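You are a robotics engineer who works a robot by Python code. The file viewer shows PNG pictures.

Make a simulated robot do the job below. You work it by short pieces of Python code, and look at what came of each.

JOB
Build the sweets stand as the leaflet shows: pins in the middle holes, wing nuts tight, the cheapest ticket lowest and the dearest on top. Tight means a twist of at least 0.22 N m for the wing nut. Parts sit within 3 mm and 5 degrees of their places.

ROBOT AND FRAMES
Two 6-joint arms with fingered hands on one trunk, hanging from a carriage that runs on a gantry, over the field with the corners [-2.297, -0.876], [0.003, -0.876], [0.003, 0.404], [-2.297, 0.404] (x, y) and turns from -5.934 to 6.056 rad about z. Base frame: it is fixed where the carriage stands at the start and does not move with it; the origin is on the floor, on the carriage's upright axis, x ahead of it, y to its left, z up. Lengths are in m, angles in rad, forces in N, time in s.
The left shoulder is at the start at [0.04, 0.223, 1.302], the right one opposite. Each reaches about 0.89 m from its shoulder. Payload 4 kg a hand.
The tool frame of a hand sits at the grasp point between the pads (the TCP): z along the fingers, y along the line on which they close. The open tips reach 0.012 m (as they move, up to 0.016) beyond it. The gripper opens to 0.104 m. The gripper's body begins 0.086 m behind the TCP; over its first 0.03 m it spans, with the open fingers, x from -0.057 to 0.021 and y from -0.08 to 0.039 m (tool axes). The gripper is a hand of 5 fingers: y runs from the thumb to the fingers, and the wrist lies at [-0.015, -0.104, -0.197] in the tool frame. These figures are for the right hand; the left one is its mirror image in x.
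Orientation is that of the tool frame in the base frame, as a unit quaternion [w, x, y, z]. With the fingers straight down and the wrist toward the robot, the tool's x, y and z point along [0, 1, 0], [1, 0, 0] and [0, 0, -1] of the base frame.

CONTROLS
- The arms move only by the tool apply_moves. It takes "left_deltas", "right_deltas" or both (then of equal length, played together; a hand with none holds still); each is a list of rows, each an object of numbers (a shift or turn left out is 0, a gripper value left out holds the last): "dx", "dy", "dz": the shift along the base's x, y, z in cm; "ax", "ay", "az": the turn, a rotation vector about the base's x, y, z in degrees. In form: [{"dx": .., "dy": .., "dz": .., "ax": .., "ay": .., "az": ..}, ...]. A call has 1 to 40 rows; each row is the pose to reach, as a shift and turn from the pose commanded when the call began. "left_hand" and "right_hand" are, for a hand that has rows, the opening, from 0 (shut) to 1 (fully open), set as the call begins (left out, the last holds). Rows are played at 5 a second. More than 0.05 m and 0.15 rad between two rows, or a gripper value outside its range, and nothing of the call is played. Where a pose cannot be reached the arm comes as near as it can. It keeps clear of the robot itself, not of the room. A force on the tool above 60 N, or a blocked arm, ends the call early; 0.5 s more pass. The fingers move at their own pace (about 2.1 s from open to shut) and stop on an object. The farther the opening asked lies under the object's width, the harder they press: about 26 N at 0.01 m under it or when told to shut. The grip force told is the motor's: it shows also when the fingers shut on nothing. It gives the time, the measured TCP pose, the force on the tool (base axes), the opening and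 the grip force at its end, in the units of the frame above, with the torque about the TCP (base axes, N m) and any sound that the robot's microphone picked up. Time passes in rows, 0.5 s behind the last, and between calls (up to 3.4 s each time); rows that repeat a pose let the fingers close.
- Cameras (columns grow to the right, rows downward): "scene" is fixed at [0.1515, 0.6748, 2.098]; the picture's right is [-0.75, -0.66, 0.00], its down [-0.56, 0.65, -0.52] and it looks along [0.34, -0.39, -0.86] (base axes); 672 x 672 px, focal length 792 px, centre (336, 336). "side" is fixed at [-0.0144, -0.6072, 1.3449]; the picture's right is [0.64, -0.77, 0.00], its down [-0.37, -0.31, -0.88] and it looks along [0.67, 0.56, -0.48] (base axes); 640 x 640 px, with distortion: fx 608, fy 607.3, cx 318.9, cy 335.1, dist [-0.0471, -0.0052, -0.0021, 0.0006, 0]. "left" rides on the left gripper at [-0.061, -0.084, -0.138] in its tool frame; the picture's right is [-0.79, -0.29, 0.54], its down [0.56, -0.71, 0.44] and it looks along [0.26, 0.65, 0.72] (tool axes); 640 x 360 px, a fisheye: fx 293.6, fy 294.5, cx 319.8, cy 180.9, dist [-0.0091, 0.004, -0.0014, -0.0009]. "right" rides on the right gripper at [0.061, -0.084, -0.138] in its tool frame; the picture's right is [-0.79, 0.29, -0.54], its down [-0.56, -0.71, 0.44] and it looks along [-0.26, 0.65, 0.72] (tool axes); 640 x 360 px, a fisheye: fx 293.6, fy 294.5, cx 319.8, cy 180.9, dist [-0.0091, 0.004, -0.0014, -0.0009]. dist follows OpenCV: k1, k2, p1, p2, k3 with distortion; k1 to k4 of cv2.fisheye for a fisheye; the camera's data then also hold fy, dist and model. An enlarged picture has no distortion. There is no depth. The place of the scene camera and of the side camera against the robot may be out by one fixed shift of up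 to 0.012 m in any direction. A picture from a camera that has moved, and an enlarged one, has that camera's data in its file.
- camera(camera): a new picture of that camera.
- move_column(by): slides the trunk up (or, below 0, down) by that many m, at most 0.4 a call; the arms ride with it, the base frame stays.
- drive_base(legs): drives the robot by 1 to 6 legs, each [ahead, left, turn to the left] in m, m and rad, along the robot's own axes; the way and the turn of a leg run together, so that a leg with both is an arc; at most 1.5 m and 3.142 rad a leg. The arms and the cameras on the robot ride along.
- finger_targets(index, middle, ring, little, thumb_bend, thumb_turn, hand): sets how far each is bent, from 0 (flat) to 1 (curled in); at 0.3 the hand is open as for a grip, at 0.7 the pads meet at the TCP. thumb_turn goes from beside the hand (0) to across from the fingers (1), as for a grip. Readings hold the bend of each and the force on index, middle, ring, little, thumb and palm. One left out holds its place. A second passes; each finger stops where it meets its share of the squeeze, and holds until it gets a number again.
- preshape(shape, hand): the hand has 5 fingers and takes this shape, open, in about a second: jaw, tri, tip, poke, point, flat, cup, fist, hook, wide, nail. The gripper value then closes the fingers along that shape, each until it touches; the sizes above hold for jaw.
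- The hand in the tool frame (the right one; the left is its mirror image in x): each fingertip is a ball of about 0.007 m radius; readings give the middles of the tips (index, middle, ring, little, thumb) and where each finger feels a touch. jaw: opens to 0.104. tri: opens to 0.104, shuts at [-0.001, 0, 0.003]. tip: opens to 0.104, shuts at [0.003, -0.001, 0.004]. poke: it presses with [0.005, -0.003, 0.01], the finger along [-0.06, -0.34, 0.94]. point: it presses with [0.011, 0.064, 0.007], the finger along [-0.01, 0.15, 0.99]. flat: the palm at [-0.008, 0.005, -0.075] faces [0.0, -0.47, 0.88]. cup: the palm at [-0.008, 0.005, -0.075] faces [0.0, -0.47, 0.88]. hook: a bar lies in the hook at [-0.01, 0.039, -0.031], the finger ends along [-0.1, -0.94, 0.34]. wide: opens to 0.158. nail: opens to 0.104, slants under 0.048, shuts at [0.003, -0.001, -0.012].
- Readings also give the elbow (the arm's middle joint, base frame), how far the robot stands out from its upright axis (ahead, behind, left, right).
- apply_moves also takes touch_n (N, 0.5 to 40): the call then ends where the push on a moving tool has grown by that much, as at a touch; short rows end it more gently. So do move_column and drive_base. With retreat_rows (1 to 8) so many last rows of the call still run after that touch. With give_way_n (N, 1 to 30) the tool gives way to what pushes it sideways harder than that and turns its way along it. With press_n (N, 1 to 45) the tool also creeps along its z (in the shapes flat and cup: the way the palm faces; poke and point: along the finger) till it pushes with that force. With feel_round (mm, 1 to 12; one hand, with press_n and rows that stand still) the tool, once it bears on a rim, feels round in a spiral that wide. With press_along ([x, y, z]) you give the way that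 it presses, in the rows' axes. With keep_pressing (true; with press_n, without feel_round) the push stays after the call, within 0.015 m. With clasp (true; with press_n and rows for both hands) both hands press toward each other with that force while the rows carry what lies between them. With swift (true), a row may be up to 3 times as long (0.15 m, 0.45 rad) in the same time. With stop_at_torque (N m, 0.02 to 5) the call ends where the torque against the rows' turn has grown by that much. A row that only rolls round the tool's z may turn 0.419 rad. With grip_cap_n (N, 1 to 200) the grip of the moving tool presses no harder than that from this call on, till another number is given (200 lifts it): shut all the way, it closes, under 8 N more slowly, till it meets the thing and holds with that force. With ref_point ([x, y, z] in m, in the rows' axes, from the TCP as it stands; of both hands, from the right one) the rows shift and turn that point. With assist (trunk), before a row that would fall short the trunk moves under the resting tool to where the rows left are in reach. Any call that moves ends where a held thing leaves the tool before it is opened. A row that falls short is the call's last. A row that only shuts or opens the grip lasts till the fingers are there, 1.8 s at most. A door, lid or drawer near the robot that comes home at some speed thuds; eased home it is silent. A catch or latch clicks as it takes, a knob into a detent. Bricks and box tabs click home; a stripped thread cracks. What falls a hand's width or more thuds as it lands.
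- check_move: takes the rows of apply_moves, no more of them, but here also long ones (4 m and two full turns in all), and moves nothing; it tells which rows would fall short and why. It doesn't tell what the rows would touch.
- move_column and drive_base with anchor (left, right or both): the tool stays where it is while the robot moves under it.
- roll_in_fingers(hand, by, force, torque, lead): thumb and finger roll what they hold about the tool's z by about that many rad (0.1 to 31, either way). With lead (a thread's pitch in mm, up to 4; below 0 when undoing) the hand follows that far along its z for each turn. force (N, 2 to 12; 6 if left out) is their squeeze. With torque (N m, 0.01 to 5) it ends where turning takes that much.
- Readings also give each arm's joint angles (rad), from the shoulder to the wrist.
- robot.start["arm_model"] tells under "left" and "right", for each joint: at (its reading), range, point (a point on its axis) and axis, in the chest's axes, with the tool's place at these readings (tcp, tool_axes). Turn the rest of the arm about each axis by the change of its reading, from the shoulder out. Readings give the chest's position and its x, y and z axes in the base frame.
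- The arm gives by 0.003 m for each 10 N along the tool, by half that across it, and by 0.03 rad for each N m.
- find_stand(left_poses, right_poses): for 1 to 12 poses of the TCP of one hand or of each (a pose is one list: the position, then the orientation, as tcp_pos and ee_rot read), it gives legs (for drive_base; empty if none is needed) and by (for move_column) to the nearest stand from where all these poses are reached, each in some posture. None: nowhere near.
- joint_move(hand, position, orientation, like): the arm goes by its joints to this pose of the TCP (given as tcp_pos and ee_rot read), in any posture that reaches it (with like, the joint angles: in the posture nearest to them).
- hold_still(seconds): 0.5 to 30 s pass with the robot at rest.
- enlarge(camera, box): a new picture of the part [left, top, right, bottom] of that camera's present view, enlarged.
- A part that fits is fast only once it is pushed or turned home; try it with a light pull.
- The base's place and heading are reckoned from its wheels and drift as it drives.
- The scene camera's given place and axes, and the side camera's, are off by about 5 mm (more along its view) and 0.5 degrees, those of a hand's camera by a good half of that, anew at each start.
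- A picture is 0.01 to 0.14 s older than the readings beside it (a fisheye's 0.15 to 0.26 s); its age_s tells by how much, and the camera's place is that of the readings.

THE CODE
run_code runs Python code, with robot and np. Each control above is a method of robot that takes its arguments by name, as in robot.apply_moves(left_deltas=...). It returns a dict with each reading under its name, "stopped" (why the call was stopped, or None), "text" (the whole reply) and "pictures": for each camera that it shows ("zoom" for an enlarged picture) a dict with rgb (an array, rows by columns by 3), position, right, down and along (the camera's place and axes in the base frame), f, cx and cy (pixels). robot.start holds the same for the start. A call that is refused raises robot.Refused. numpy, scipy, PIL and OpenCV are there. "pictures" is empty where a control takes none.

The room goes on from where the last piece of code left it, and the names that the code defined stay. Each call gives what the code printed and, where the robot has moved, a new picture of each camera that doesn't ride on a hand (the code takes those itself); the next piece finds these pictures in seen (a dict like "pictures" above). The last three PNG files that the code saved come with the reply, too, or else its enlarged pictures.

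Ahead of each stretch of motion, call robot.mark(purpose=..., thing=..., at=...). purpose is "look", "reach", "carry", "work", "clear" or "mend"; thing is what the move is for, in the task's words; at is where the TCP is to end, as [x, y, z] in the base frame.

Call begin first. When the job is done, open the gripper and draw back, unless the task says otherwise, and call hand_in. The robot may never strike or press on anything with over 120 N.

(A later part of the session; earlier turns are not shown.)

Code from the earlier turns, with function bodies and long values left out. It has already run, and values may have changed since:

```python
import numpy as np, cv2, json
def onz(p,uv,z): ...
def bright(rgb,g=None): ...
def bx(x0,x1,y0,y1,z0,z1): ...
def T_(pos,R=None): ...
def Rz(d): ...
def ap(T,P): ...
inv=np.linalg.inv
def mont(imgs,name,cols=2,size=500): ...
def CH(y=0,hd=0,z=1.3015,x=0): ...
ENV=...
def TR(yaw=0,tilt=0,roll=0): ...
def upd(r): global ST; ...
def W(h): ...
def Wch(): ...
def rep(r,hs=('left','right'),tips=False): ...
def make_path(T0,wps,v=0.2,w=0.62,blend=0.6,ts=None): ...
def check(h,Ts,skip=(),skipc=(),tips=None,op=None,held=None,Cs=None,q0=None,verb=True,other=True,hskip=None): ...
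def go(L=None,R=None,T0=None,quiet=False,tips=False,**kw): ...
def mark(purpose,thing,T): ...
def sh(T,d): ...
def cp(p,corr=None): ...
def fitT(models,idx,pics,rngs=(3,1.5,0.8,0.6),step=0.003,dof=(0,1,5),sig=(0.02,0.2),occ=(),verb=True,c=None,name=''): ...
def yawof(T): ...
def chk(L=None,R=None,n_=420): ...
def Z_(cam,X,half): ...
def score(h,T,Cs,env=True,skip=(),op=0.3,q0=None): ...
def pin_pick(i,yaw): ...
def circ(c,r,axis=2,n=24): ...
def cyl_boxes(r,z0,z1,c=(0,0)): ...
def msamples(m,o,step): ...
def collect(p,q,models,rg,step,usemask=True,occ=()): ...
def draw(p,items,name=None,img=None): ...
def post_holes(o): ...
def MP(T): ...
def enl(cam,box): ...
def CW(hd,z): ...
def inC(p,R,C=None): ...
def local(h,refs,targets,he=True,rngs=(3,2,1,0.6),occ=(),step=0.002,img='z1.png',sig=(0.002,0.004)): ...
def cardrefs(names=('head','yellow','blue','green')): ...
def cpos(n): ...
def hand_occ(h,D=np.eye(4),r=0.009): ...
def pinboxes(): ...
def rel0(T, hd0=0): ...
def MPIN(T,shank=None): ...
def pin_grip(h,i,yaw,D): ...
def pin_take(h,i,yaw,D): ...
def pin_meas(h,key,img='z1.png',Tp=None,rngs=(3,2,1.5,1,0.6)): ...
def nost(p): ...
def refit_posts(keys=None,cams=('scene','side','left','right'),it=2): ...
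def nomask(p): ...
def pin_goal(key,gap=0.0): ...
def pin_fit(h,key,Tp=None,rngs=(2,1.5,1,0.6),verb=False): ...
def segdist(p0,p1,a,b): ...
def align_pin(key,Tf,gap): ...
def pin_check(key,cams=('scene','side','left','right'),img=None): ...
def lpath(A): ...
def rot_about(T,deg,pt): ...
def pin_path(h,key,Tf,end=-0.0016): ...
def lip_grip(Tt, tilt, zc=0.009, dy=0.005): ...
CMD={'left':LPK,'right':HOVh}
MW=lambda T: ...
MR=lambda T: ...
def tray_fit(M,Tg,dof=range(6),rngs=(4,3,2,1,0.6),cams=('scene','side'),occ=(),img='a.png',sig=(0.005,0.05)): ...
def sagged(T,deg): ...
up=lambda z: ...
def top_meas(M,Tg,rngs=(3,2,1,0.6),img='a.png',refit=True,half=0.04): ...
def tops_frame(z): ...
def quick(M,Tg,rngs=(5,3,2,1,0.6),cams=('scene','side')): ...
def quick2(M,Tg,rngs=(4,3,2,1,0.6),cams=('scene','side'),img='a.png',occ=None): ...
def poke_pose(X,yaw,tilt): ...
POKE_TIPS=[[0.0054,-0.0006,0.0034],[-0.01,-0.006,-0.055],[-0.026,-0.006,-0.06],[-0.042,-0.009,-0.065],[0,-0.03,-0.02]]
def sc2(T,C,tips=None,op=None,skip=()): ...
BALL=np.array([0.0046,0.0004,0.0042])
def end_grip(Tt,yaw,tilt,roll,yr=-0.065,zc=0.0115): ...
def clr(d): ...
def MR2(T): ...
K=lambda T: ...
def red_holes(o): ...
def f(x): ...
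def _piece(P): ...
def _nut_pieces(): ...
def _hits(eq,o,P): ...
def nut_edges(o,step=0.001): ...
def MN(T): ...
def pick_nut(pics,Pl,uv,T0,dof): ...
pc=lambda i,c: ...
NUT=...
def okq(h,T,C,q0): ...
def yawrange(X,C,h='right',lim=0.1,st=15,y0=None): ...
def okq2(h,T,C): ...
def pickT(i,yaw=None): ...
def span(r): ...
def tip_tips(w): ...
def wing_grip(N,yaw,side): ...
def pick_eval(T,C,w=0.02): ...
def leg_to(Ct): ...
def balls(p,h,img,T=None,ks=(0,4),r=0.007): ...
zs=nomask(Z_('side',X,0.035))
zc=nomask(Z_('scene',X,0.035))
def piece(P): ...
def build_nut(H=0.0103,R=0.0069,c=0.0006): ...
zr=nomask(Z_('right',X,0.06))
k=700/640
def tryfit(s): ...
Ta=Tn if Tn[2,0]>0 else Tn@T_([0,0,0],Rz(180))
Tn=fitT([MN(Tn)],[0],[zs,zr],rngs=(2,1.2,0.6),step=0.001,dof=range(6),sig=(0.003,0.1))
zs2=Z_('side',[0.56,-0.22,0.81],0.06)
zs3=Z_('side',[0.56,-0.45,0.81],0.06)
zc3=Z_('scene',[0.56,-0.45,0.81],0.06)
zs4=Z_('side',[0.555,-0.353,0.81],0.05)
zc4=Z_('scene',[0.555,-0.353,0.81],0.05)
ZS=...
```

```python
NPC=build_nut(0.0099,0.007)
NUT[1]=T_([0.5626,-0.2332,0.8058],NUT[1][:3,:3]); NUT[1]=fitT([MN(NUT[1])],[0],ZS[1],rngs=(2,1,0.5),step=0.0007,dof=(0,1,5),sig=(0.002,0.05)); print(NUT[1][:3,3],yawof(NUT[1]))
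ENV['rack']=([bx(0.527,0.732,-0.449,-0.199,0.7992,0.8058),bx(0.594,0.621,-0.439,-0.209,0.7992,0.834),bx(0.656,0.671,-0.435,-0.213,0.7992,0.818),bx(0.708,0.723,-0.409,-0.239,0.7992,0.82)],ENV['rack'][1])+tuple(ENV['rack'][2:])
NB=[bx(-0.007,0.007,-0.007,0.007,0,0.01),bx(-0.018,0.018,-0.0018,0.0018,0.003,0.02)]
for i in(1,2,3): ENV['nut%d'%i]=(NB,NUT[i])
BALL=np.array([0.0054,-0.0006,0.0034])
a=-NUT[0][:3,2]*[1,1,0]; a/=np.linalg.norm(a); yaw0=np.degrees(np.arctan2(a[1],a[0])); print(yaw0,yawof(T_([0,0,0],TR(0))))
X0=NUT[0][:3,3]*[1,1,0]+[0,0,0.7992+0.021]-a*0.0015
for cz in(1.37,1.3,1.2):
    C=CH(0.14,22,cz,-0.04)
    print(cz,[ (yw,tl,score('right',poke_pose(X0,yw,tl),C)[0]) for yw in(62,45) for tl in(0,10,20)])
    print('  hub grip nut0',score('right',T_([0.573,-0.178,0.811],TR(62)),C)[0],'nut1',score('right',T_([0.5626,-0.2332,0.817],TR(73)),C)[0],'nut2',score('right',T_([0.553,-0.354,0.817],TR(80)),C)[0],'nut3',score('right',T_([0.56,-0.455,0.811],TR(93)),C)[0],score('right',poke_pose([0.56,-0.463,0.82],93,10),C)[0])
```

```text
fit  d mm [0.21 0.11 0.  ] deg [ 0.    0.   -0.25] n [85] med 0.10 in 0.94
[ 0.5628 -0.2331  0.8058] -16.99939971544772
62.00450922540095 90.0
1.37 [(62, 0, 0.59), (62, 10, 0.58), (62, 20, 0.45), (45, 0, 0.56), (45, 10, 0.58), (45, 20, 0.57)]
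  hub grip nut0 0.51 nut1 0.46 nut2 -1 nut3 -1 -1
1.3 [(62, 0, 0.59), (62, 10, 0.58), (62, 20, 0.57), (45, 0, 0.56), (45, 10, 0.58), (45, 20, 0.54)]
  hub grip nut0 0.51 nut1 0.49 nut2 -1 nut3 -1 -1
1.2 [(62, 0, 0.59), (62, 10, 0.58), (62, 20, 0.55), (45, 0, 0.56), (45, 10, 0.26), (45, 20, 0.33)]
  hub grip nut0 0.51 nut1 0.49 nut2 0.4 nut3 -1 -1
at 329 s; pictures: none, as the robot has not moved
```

```python
PK=poke_pose(X0,62,10); PRE=sh(PK,[0,0,0.018])
T0=CMD['right']
P=make_path(T0,[(sh(T0,[-0.01,-0.008,0.025]),0.1),PRE],v=0.12)
check('right',P,tips=tip_tips(0.03)); chk(R=P)
mark('mend','wing nut',PK)
go(R=P,T0=CMD,right_hand=0.3); CMD['right']=P[-1]
r=upd(robot.preshape(shape='poke',hand='right')); rep(r,['right'],True)
```

```text
right 11 rows; margin 0.77 maxdq 0.22 clear (0.0109, 'table', 't0', 0) self (0.336, 'upper', 'upper', 0) held (9,) q [ 0.11  0.83  1.12  1.65 -1.05 -1.33]
  check_move: every row is in reach
t 331.5 stopped: None
  right [ 0.5738 -0.1881  0.8411] F [1.4, 0.2, 0.4] M [0.02, 0.0, 0.0] w 0.0298 grip 0.0 tip ff [0.0, 0.0, 0.0, 0.1, 0.0, 0.0]
   right joints allow a turn about the tool's z of: [3.84, -0.524]
t 333.1 stopped: None
  right [ 0.5738 -0.1881  0.841 ] F [-0.6, -0.9, -1.3] M [-0.02, -0.02, 0.04] w 0.0 grip 0.0 poke ff [0.1, 0.0, 0.0, 0.1, 0.1, 0.0]
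   tips [[0.005, -0.0063, 0.0014], [-0.0104, -0.0032, -0.0426], [-0.0261, -0.0076, -0.0511], [-0.0421, -0.0087, -0.0575], [0.0148, 0.0014, -0.0346]] bend [0.73, 0.91, 0.93, 0.93, 1.0, 0.89]
at 333 s; pictures: scene, side
```

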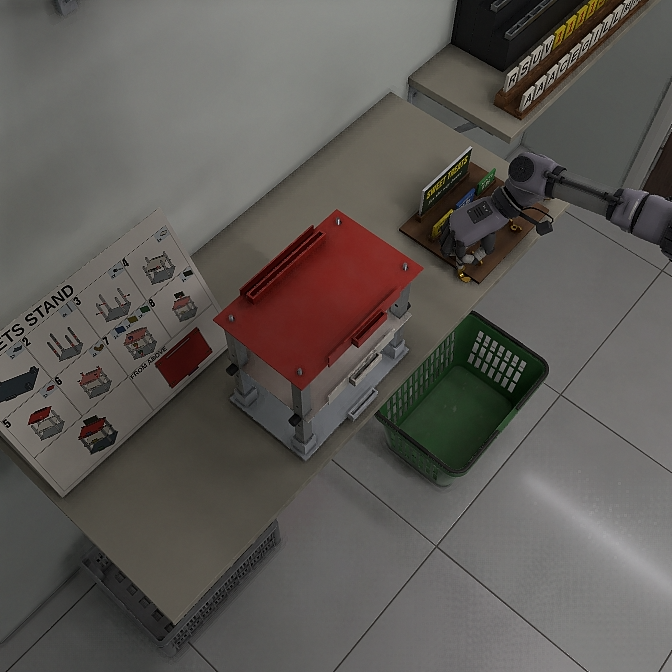

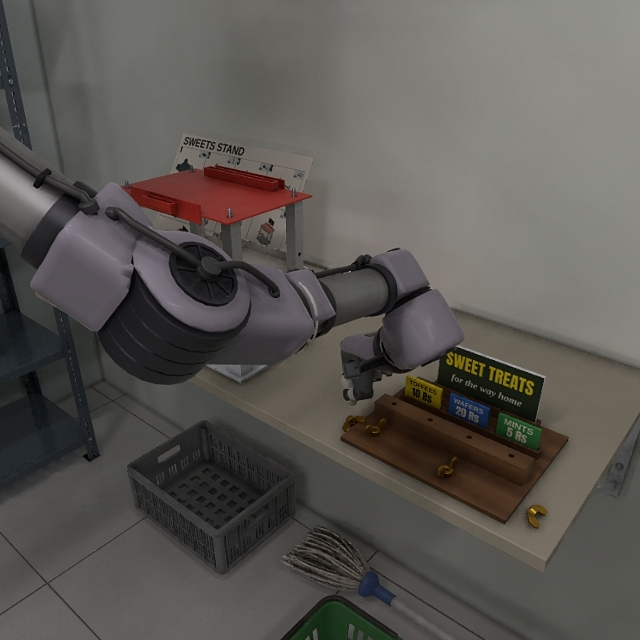

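```python
r=upd(robot.hold_still(seconds=0.5)); rep(r,['right'],True)
Xc=NUT[0][:3,3]+[0,0,0.015]
zz=[nomask(Z_(c,Xc,0.04)) for c in('right','side','scene')]
Nw=fitT([MN(NUT[0])],[0],[zz[0]],rngs=(4,3,2,1,0.6),step=0.001,dof=(0,1,2),sig=(0.002,0.05),occ=hand_occ('right')[:1]); print(Nw[:3,3])
mont([balls(z_,'right',draw(z_,[MN(Nw if i==0 else NUT[0])]),ks=(0,)) for i,z_ in enumerate(zz)],'z1.png',3,640)
```

```text
t 333.6 stopped: None
  right [ 0.5738 -0.1882  0.841 ] F [0.1, 0.4, 1.2] M [-0.01, 0.01, -0.02] w 0.0 grip 0.1 poke ff [0.1, 0.0, 0.0, 0.0, 0.1, 0.1]
   tips [[0.0059, -0.0007, 0.0035], [-0.0099, -0.0027, -0.0471], [-0.0265, -0.0082, -0.0544], [-0.0423, -0.0105, -0.0624], [0.0078, -0.0038, -0.0396]] bend [0.71, 0.93, 0.95, 0.96, 1.0, 0.99]
  fit  d mm [-2.62  0.68  1.81] deg [0. 0. 0.] n [94] med 0.12 in 0.94
[ 0.5668 -0.1833  0.8069]
at 334 s; pictures: scene, side, z1.png
```

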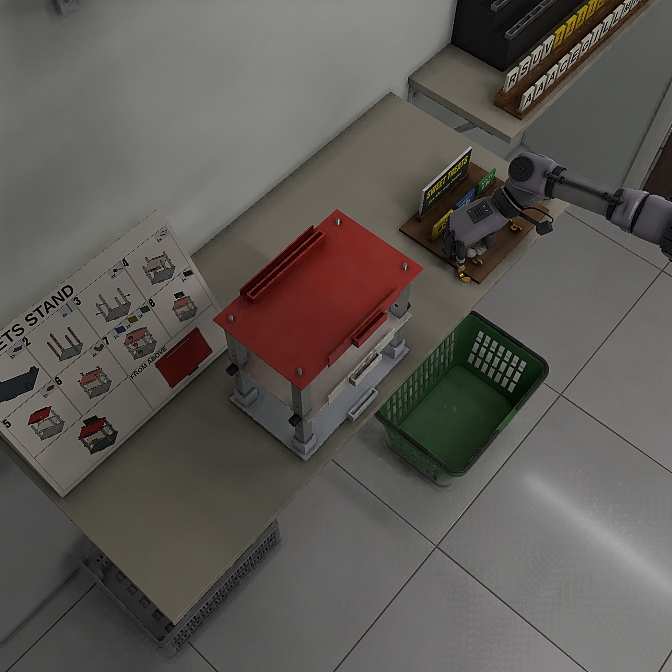

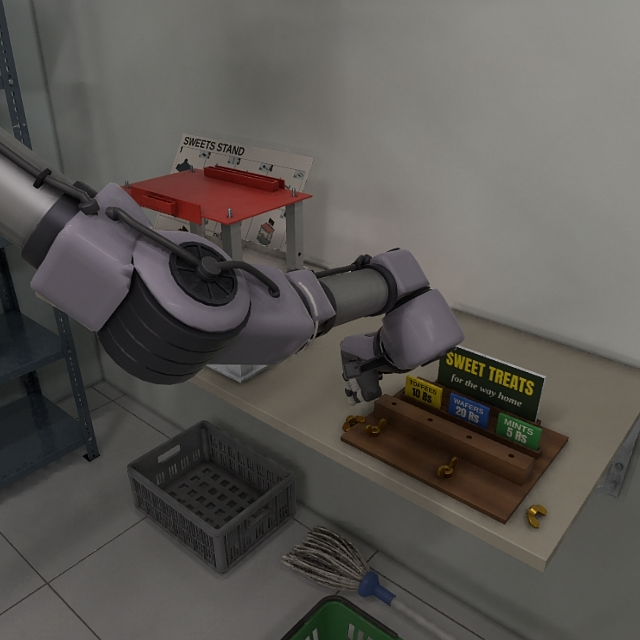

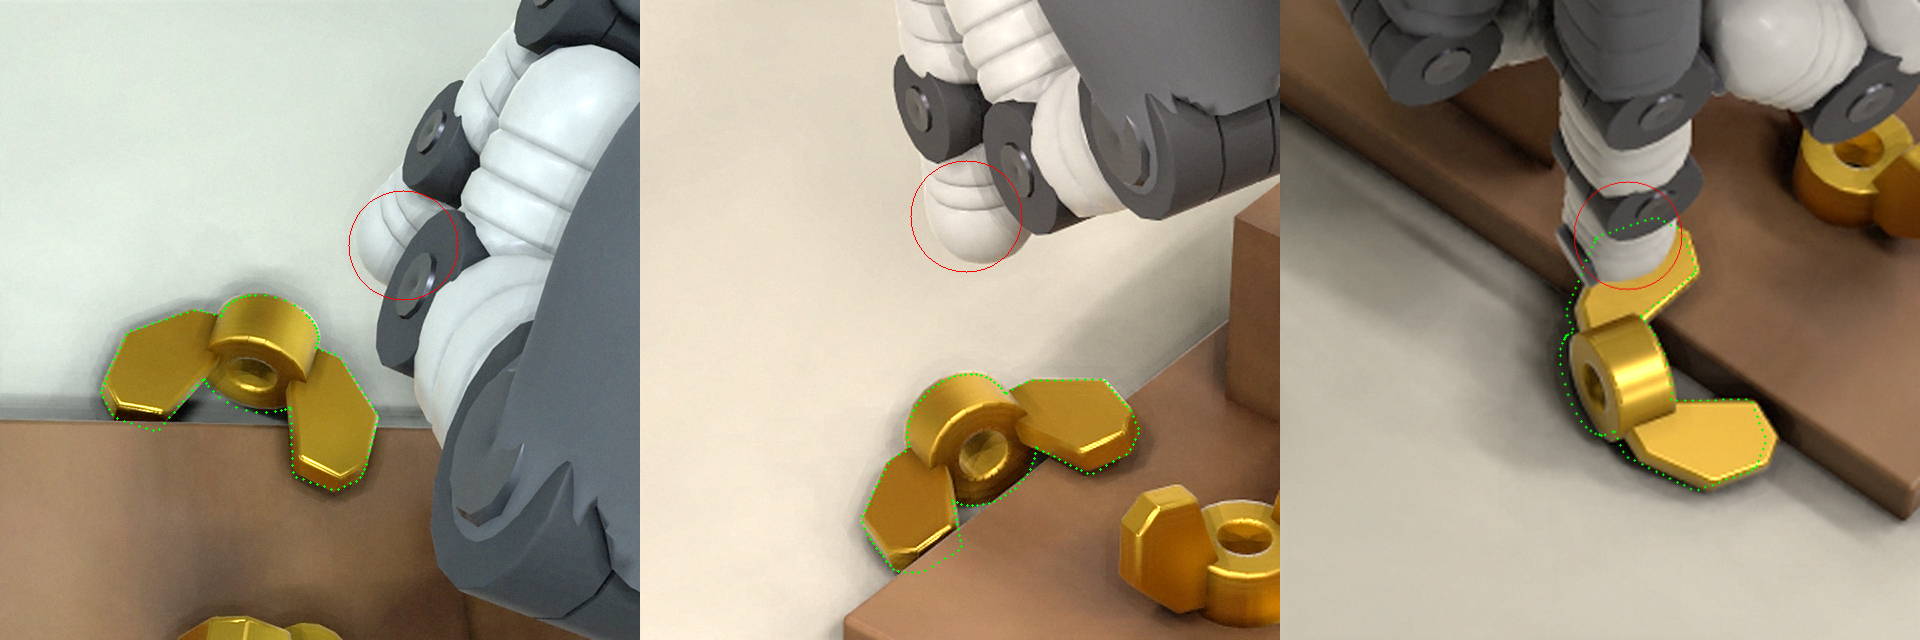

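```python
BALL=np.array([0.0056,-0.0007,0.0035])
X0=Nw[:3,3]+[0,0,0.014]-a*0.0012
PK=poke_pose(X0,62,10); T0=W('right')
mark('mend','wing nut',PK)
P=make_path(T0,[sh(PK,[0,0,0.0025])],v=0.04,blend=0.4)
go(R=P,T0={'right':T0}); CMD['right']=P[-1]
P=[sh(PK,[0,0,0.0025-0.0006*i]) for i in range(1,10)]
r=go(R=P,T0=CMD,touch_n=1.5,tips=True)
print(PK[:3,3])
```

```text
t 334.8 stopped: None
  right [ 0.5706 -0.1859  0.8284] F [-0.4, -0.5, 0.0] M [0.02, 0.03, 0.01] w 0.0 grip 0.0 poke ff [0.1, 0.1, 0.1, 0.1, 0.0, 0.1]
   right joints allow a turn about the tool's z of: [3.665, -0.524]
t 336.9 stopped: None
  right [ 0.5713 -0.1857  0.8216] F [-0.7, -0.1, 1.5] M [0.04, -0.01, -0.01] w 0.0 grip 0.0 poke ff [0.8, 0.0, 0.1, 0.0, 0.0, 0.1]
   tips [[0.0046, -0.0006, 0.0027], [-0.0099, -0.0027, -0.0471], [-0.0265, -0.0082, -0.0544], [-0.0423, -0.0105, -0.0624], [0.0058, -0.0025, -0.0407]] bend [0.71, 0.93, 0.95, 0.96, 1.0, 1.0]
   right_touch: [[0.0061, -0.0028, 0.0095], -, -, -, -] | right joints allow a turn about the tool's z of: [3.665, -0.349]
[ 0.5713 -0.1869  0.8245]
at 337 s; pictures: scene, side
```

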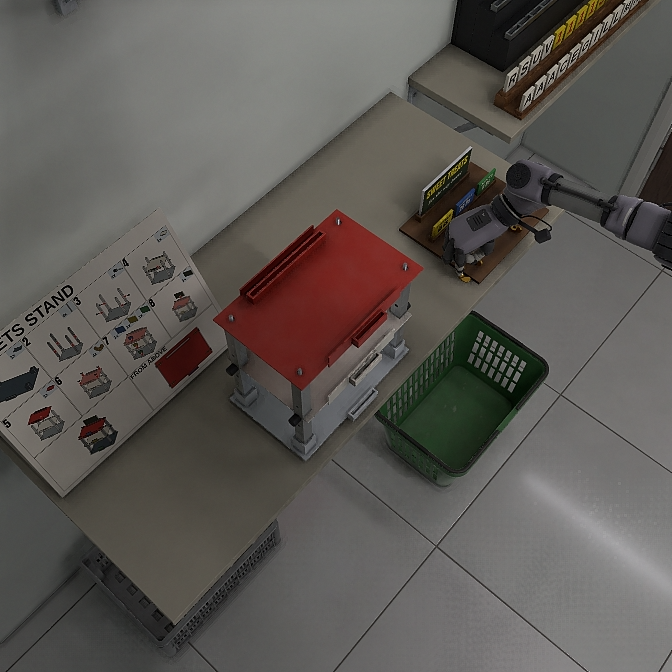

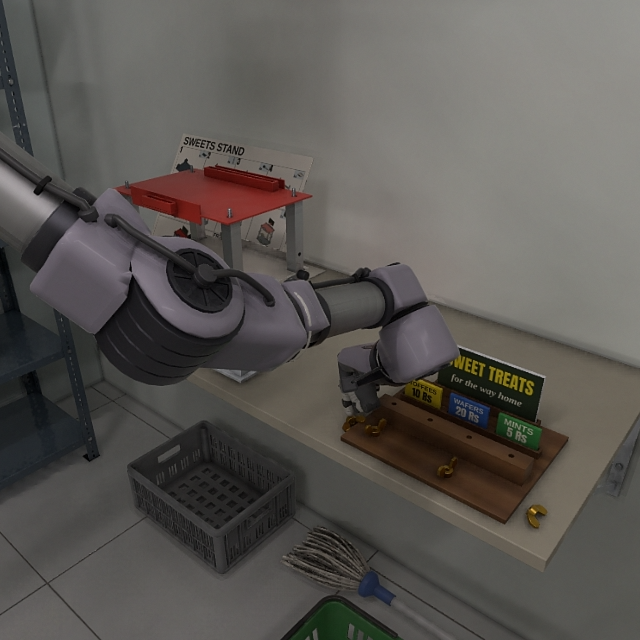

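```python
CMD['right']=P[-1]
zz=[nomask(Z_(c,Xc,0.03)) for c in('right','side','scene')]
Nw2=fitT([MN(Nw)],[0],[zz[0]],rngs=(3,2,1,0.6),step=0.001,dof=range(6),sig=(0.002,0.05),occ=hand_occ('right')[:1]); print(Nw2[:3,3],Nw2[:3,2])
print('ball in nut',ap(inv(Nw2)@W('right'),BALL))
mont([balls(z_,'right',draw(z_,[MN(Nw2 if i==0 else NUT[0])]),ks=(0,)) for i,z_ in enumerate(zz)],'z1.png',3,640)
```

```text
fit  d mm [ 1.7   1.23 -3.58] deg [-9.19  2.19 -4.39] n [79] med 0.14 in 0.85
[ 0.5685 -0.1821  0.8033] [-0.5294 -0.8232  0.2053]
ball in nut [0.0041 0.0134 0.005 ]
at 337 s; pictures: z1.png
```

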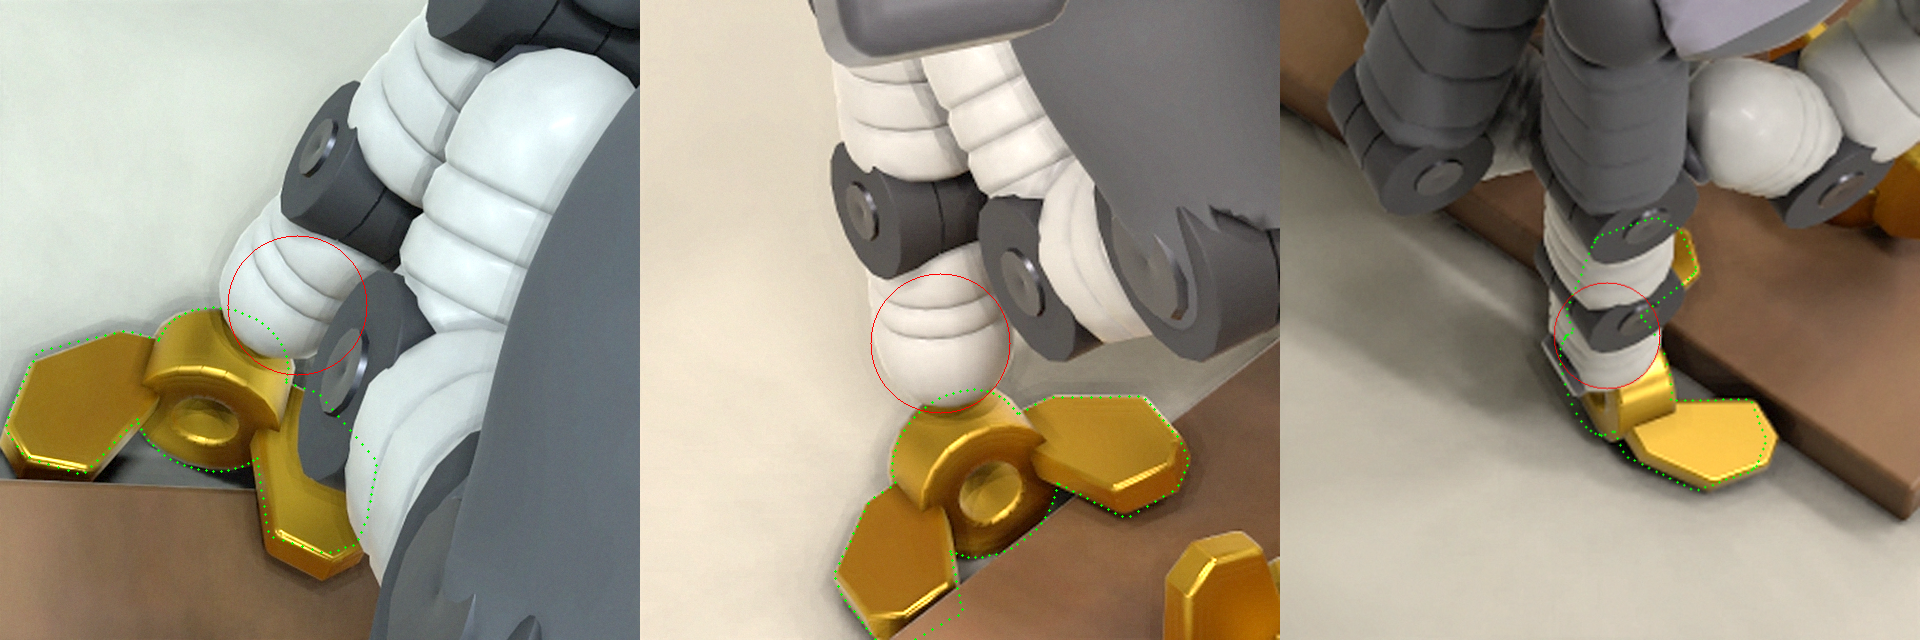

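```python
T0=CMD['right']; A=np.array([a[0],a[1],0])
uh=[(1.2,-0.4),(3,-0.8),(5,-1.3),(7.1,-2.0),(9.5,-2.9),(11.7,-4.0),(14,-5.2),(17,-5.6),(21,-5.0),(25,-2)]
P=[sh(T0,A*u/1000+[0,0,h/1000]) for u,h in uh]
mark('mend','wing nut',P[-1])
go(R=P,T0=CMD,tips=True); CMD['right']=P[-1]
zz=[nomask(Z_(c,Xc+A*0.008,0.04)) for c in('right','side','scene')]
mont([bright(z_['rgb']) for z_ in zz],'z1.png',3,640)
```

```text
t 339.1 stopped: None
  right [ 0.5809 -0.1629  0.8208] F [-0.5, 0.1, 0.0] M [0.02, 0.0, 0.03] w 0.0 grip 0.0 poke ff [0.0, 0.0, 0.0, 0.0, 0.0, 0.0]
   tips [[0.0051, -0.0008, 0.0029], [-0.0099, -0.0027, -0.0471], [-0.0265, -0.0082, -0.0544], [-0.0423, -0.0105, -0.0624], [0.0058, -0.0025, -0.0407]] bend [0.71, 0.93, 0.95, 0.96, 1.0, 1.0]
   right joints allow a turn about the tool's z of: [3.491, -0.349]
at 339 s; pictures: scene, side, z1.png
```

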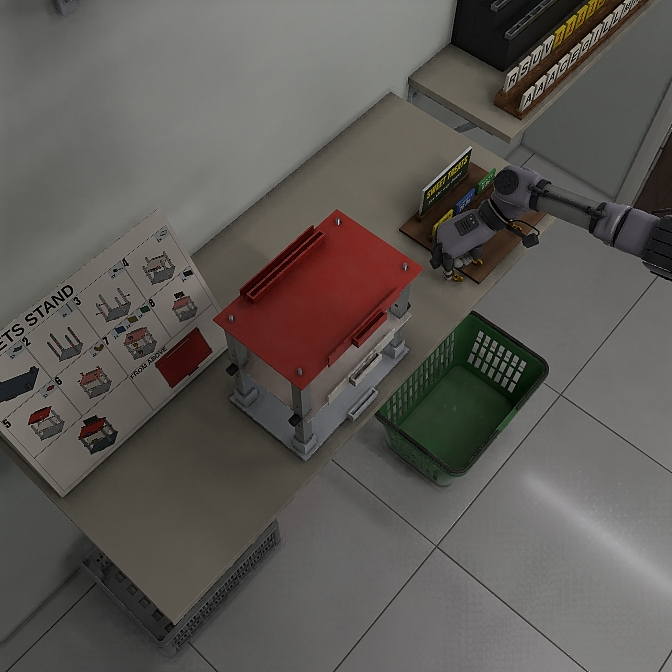

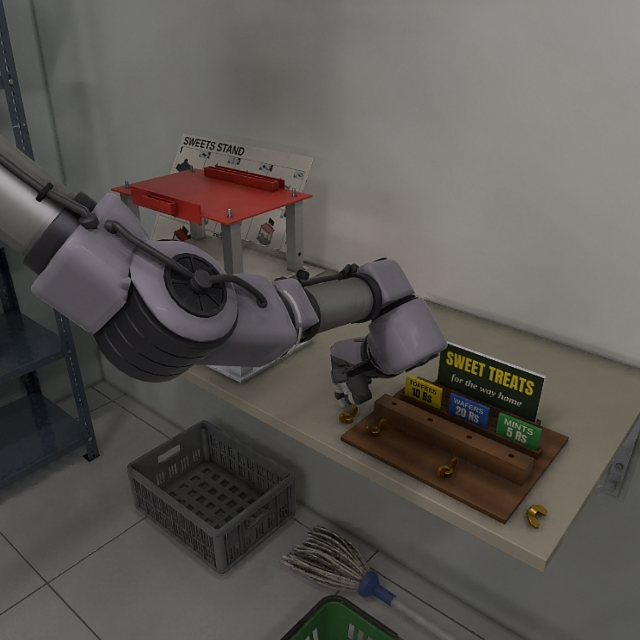

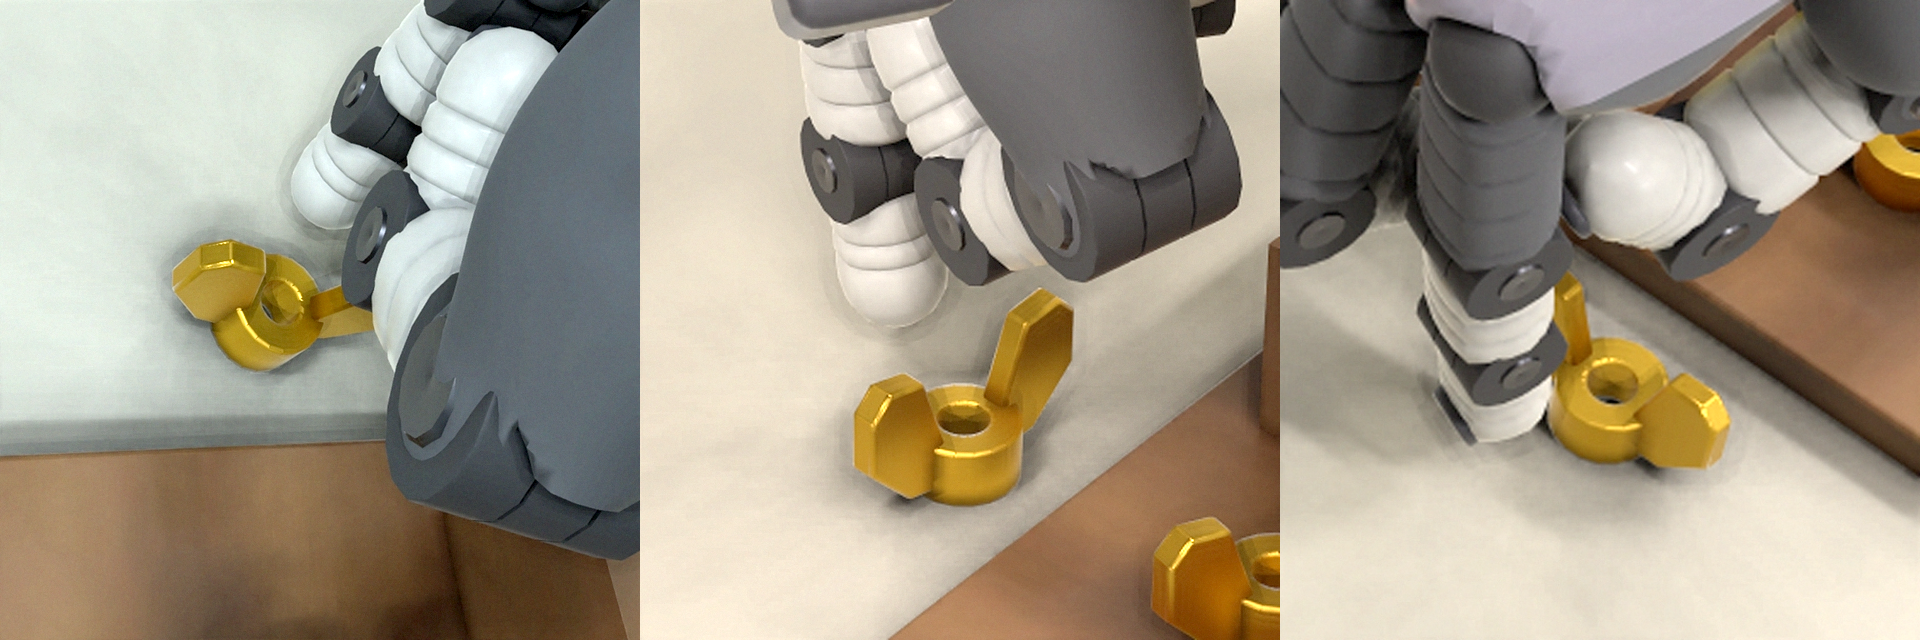

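```python
def nut_guess(p,uvA,uvB,zb,size=640):
    """wing top middles in a zoom"""
    k=p['rgb'].shape[0]/size; A_=onz(cp(p),np.array(uvA)*k,zb+0.02); B_=onz(cp(p),np.array(uvB)*k,zb+0.02); d=A_-B_
    return T_([*((A_+B_)/2)[:2],zb],Rz(np.degrees(np.arctan2(d[1],d[0]))))
Ng=nut_guess(zz[1],(1030-640,300),(893-640,383),0.7992)
NUT[0]=fitT([MN(Ng)],[0],[zz[1]],rngs=(2,1,0.6),step=0.001,dof=(0,1,5)); print(NUT[0][:3,3],yawof(NUT[0]))
Nw=fitT([MN(sh(NUT[0],[-0.001,0.001,0]))],[0],[zz[0]],rngs=(3,2,1,0.6),step=0.001,dof=(0,1,2,5),sig=(0.002,0.05),occ=[([bx(-0.01,0.022,-0.05,0.005,-0.07,-0.03)],W('right'))]); print(Nw[:3,3],yawof(Nw))
mont([draw(zz[0],[MN(Nw)]),draw(zz[1],[MN(NUT[0])]),draw(zz[2],[MN(NUT[0])])],'z1.png',3,640)
def tri_tips(w): return [[0.0062+0.05*w,0.007+w/2,0.004],[-0.010,0.007+w/2,0.004],[-0.026,-0.007,-0.056],[-0.042,-0.01,-0.062],[0.0,-0.007-w/2,0.003]]
HC=np.array([-0.0015,0.0012,0.0])
def hub_grip(N,yaw,h=0.0113): R=TR(yaw); return T_(N[:3,3]+[0,0,h]-R@HC,R)
G=hub_grip(Nw,yawof(Nw)+90); print(G)
print(score('right',G,Wch()))
```

```text
fit  d mm [-0.47 -0.85  0.  ] deg [ 0.    0.   -1.25] n [85] med 0.07 in 0.94
[ 0.5698 -0.1802  0.7992] -6.690017939994299
  fit  d mm [5.33 1.5  0.5 ] deg [ 0.    0.   -3.11] n [20] med 0.08 in 0.83
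[ 0.5742 -0.1777  0.7997] -9.804710126220243
[[-0.9854  0.1703  0.      0.5725]
 [ 0.1703  0.9854  0.     -0.1787]
 [ 0.      0.     -1.      0.811 ]
 [ 0.      0.      0.      1.    ]]
(0.49, array([ 0.3956,  0.6737,  0.8364,  1.2868, -1.344 , -1.5997]))
at 339 s; pictures: z1.png
```

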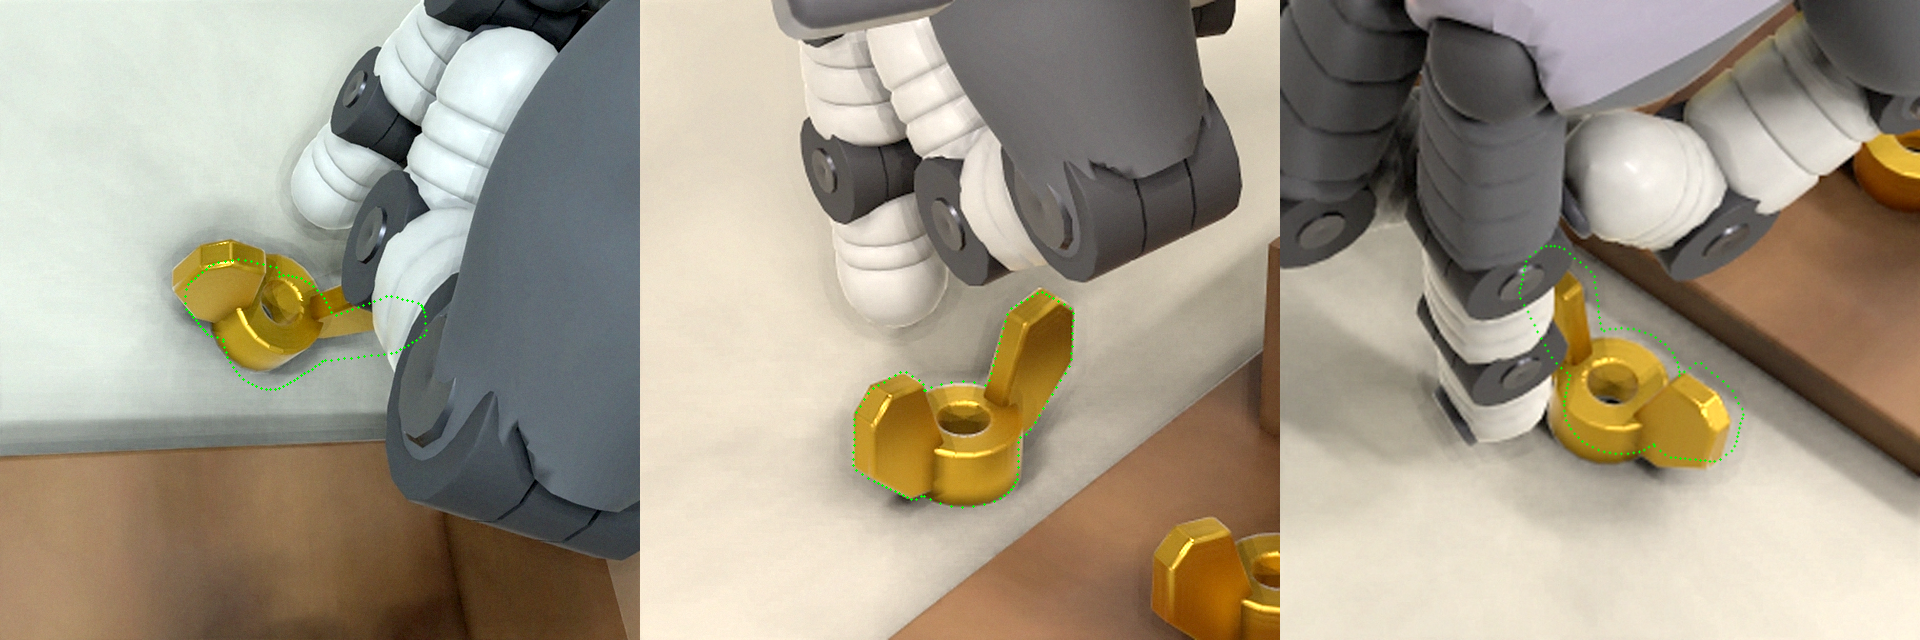

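```python
G=hub_grip(sh(NUT[0],[-0.002,0.001,0]),83); PRE=sh(G,[0,0,0.036]); T0=CMD['right']
P=make_path(T0,[(sh(T0,[0,0,0.015]),0.08),PRE],v=0.08,blend=0.4)
check('right',P); chk(R=P)
mark('reach','wing nut',G)
go(R=P,T0=CMD); CMD['right']=P[-1]
r=upd(robot.preshape(shape='tri',hand='right')); rep(r,['right'],True)
```

```text
right 7 rows; margin 0.61 maxdq 0.09 clear (0.014, 'table', 't0', 0) self (0.336, 'upper', 'upper', 0) held (9,) q [ 0.3   0.74  1.05  1.35 -1.4  -1.5 ]
  check_move: every row is in reach
t 341.0 stopped: None
  right [ 0.5651 -0.18    0.8461] F [-0.6, 0.1, -0.6] M [-0.01, 0.0, 0.0] w 0.0 grip 0.1 poke ff [0.0, 0.0, 0.0, 0.0, 0.0, 0.1]
   right joints allow a turn about the tool's z of: [4.014, -0.524]
t 341.9 stopped: None
  right [ 0.5652 -0.1812  0.8459] F [-0.9, 0.3, -0.1] M [0.01, 0.03, 0.02] w 0.0953 grip 0.1 tri ff [0.0, 0.0, 0.0, 0.0, 0.0, 0.0]
   tips [[0.0097, 0.0532, 0.0047], [-0.0105, 0.0551, 0.0043], [-0.0265, -0.0082, -0.0544], [-0.0423, -0.0105, -0.0624], [0.0006, -0.0566, 0.0015]] bend [0.33, 0.33, 0.95, 0.96, 0.34, 0.98]
at 342 s; pictures: scene, side
```

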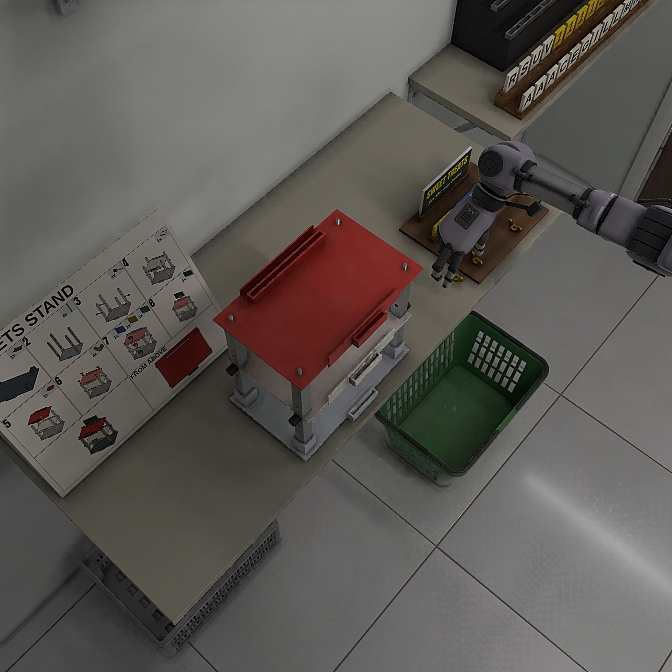

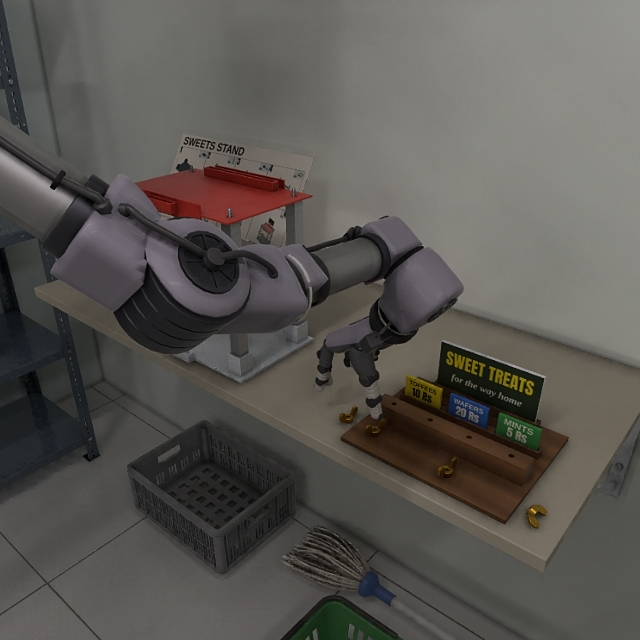

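```python
Xc=NUT[0][:3,3]+[0,0,0.01]
zz=[nomask(Z_(c,Xc,0.035)) for c in('right','side','scene')]
NUT[0]=fitT([MN(NUT[0])],[0],[zz[1]],rngs=(3,2,1,0.6),step=0.001,dof=(0,1,5)); print(NUT[0][:3,3],yawof(NUT[0]))
Nw=fitT([MN(sh(NUT[0],[-0.002,0.001,0]))],[0],[zz[0]],rngs=(4,3,2,1,0.6),step=0.001,dof=(0,1,2,5),sig=(0.002,0.1)); print(Nw[:3,3],yawof(Nw))
mont([draw(zz[0],[MN(Nw),ENV['rack']]),draw(zz[1],[MN(NUT[0]),ENV['rack']]),draw(zz[2],[MN(NUT[0]),ENV['rack']])],'z1.png',3,640)
```

```text
fit  d mm [-0.   -0.08  0.  ] deg [ 0.    0.   -0.14] n [92] med 0.11 in 0.88
[ 0.5698 -0.1803  0.7992] -6.825224524866741
  fit  d mm [-0.05  0.43  0.28] deg [0.   0.   0.05] n [98] med 0.08 in 0.93
[ 0.5678 -0.1789  0.7995] -6.774025423669695
at 344 s; pictures: z1.png
```

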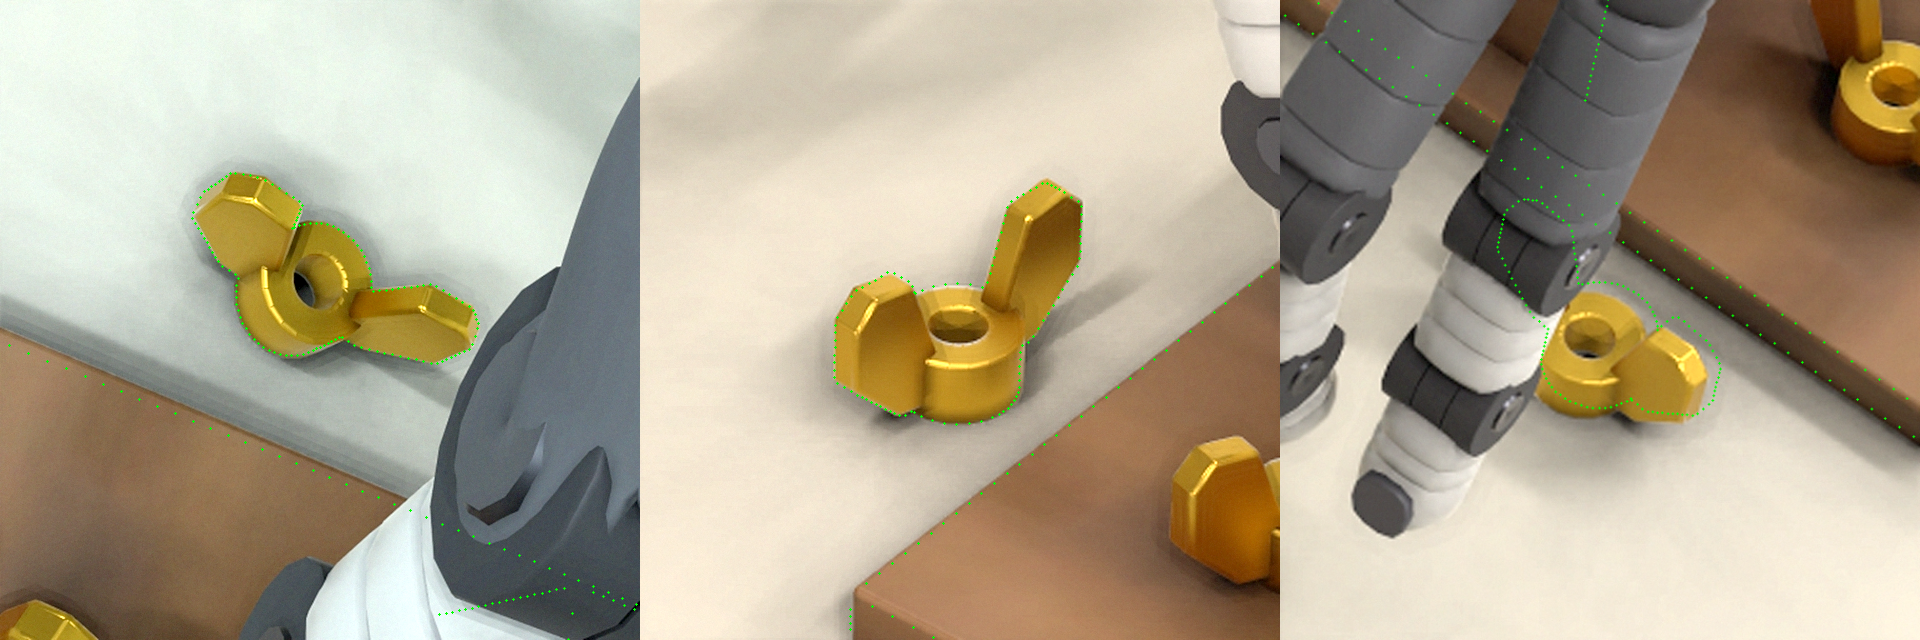

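```python
R=TR(83.2); ydir=R[:,1]
def thumb_at(dy,h): # thumb ball centre dy from the present hub centre along the pinch axis, h above the table
    return T_(Nw[:3,3]+ydir*dy/1000+[0,0,h/1000]-R@np.array([-0.0015,-0.016,0.003]),R)
T0=W('right')
P=make_path(T0,[(thumb_at(-16,30),0.012),(thumb_at(-15,16),0.025)],blend=0.3)+[thumb_at(*x) for x in((-12,15.3),(-9,15),(-6.5,15),(-4.8,15),(-5.5,14.5),(-8,13),(-8.7,11),(-8.7,9.2))]
print(len(P)); check('right',P,tips=tri_tips(0.018))
Gf=P[-1]
mark('reach','wing nut',Gf)
go(R=P,T0={'right':T0},right_hand=0.17,tips=True); CMD['right']=P[-1]
Xc=Nw[:3,3]+ydir*0.006+[0,0,0.01]
zz=[nomask(Z_(c,Xc,0.035)) for c in('right','side','scene')]
Nw2=fitT([MN(sh(Nw,ydir*0.007))],[0],[zz[0]],rngs=(4,3,2,1,0.6),step=0.001,dof=(0,1,2,5),sig=(0.002,0.1),occ=hand_occ('right')); print(inv(W('right'))@Nw2)
mont([draw(zz[0],[MN(Nw2)]),bright(zz[1]['rgb']),bright(zz[2]['rgb'])],'z1.png',3,640)
```

```text
18
  right 18 rows; margin 0.52 maxdq 0.03 clear (0.0015, 'table', 't0', 17) self (0.336, 'upper', 'upper', 0) held (9,) q [ 0.38  0.67  0.87  1.28 -1.37 -1.62]
t 349.4 stopped: None
  right [ 0.5685 -0.1718  0.8146] F [-0.8, -0.9, 4.5] M [-0.06, 0.01, 0.01] w 0.0193 grip 0.1 tri ff [0.0, 0.1, 0.1, 0.0, 3.8, 0.0]
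   tips [[0.0077, 0.0159, 0.0051], [-0.0101, 0.0145, 0.0045], [-0.0268, -0.0066, -0.0551], [-0.0423, -0.0105, -0.0624], [-0.0002, -0.0164, 0.0021]] bend [0.64, 0.64, 0.95, 0.96, 0.62, 1.0]
   right_touch: [-, -, -, -, [0.0007, -0.0137, 0.0079]] | right joints allow a turn about the tool's z of: [3.84, -0.175]
  fit  d mm [-3.93  0.74  2.07] deg [0.   0.   3.97] n [27] med 0.16 in 0.84
[[-0.9975  0.0708 -0.0006  0.0039]
 [ 0.0708  0.9975 -0.0026  0.0002]
 [ 0.0004 -0.0027 -1.      0.013 ]
 [ 0.      0.      0.      1.    ]]
at 350 s; pictures: scene, side, z1.png
```

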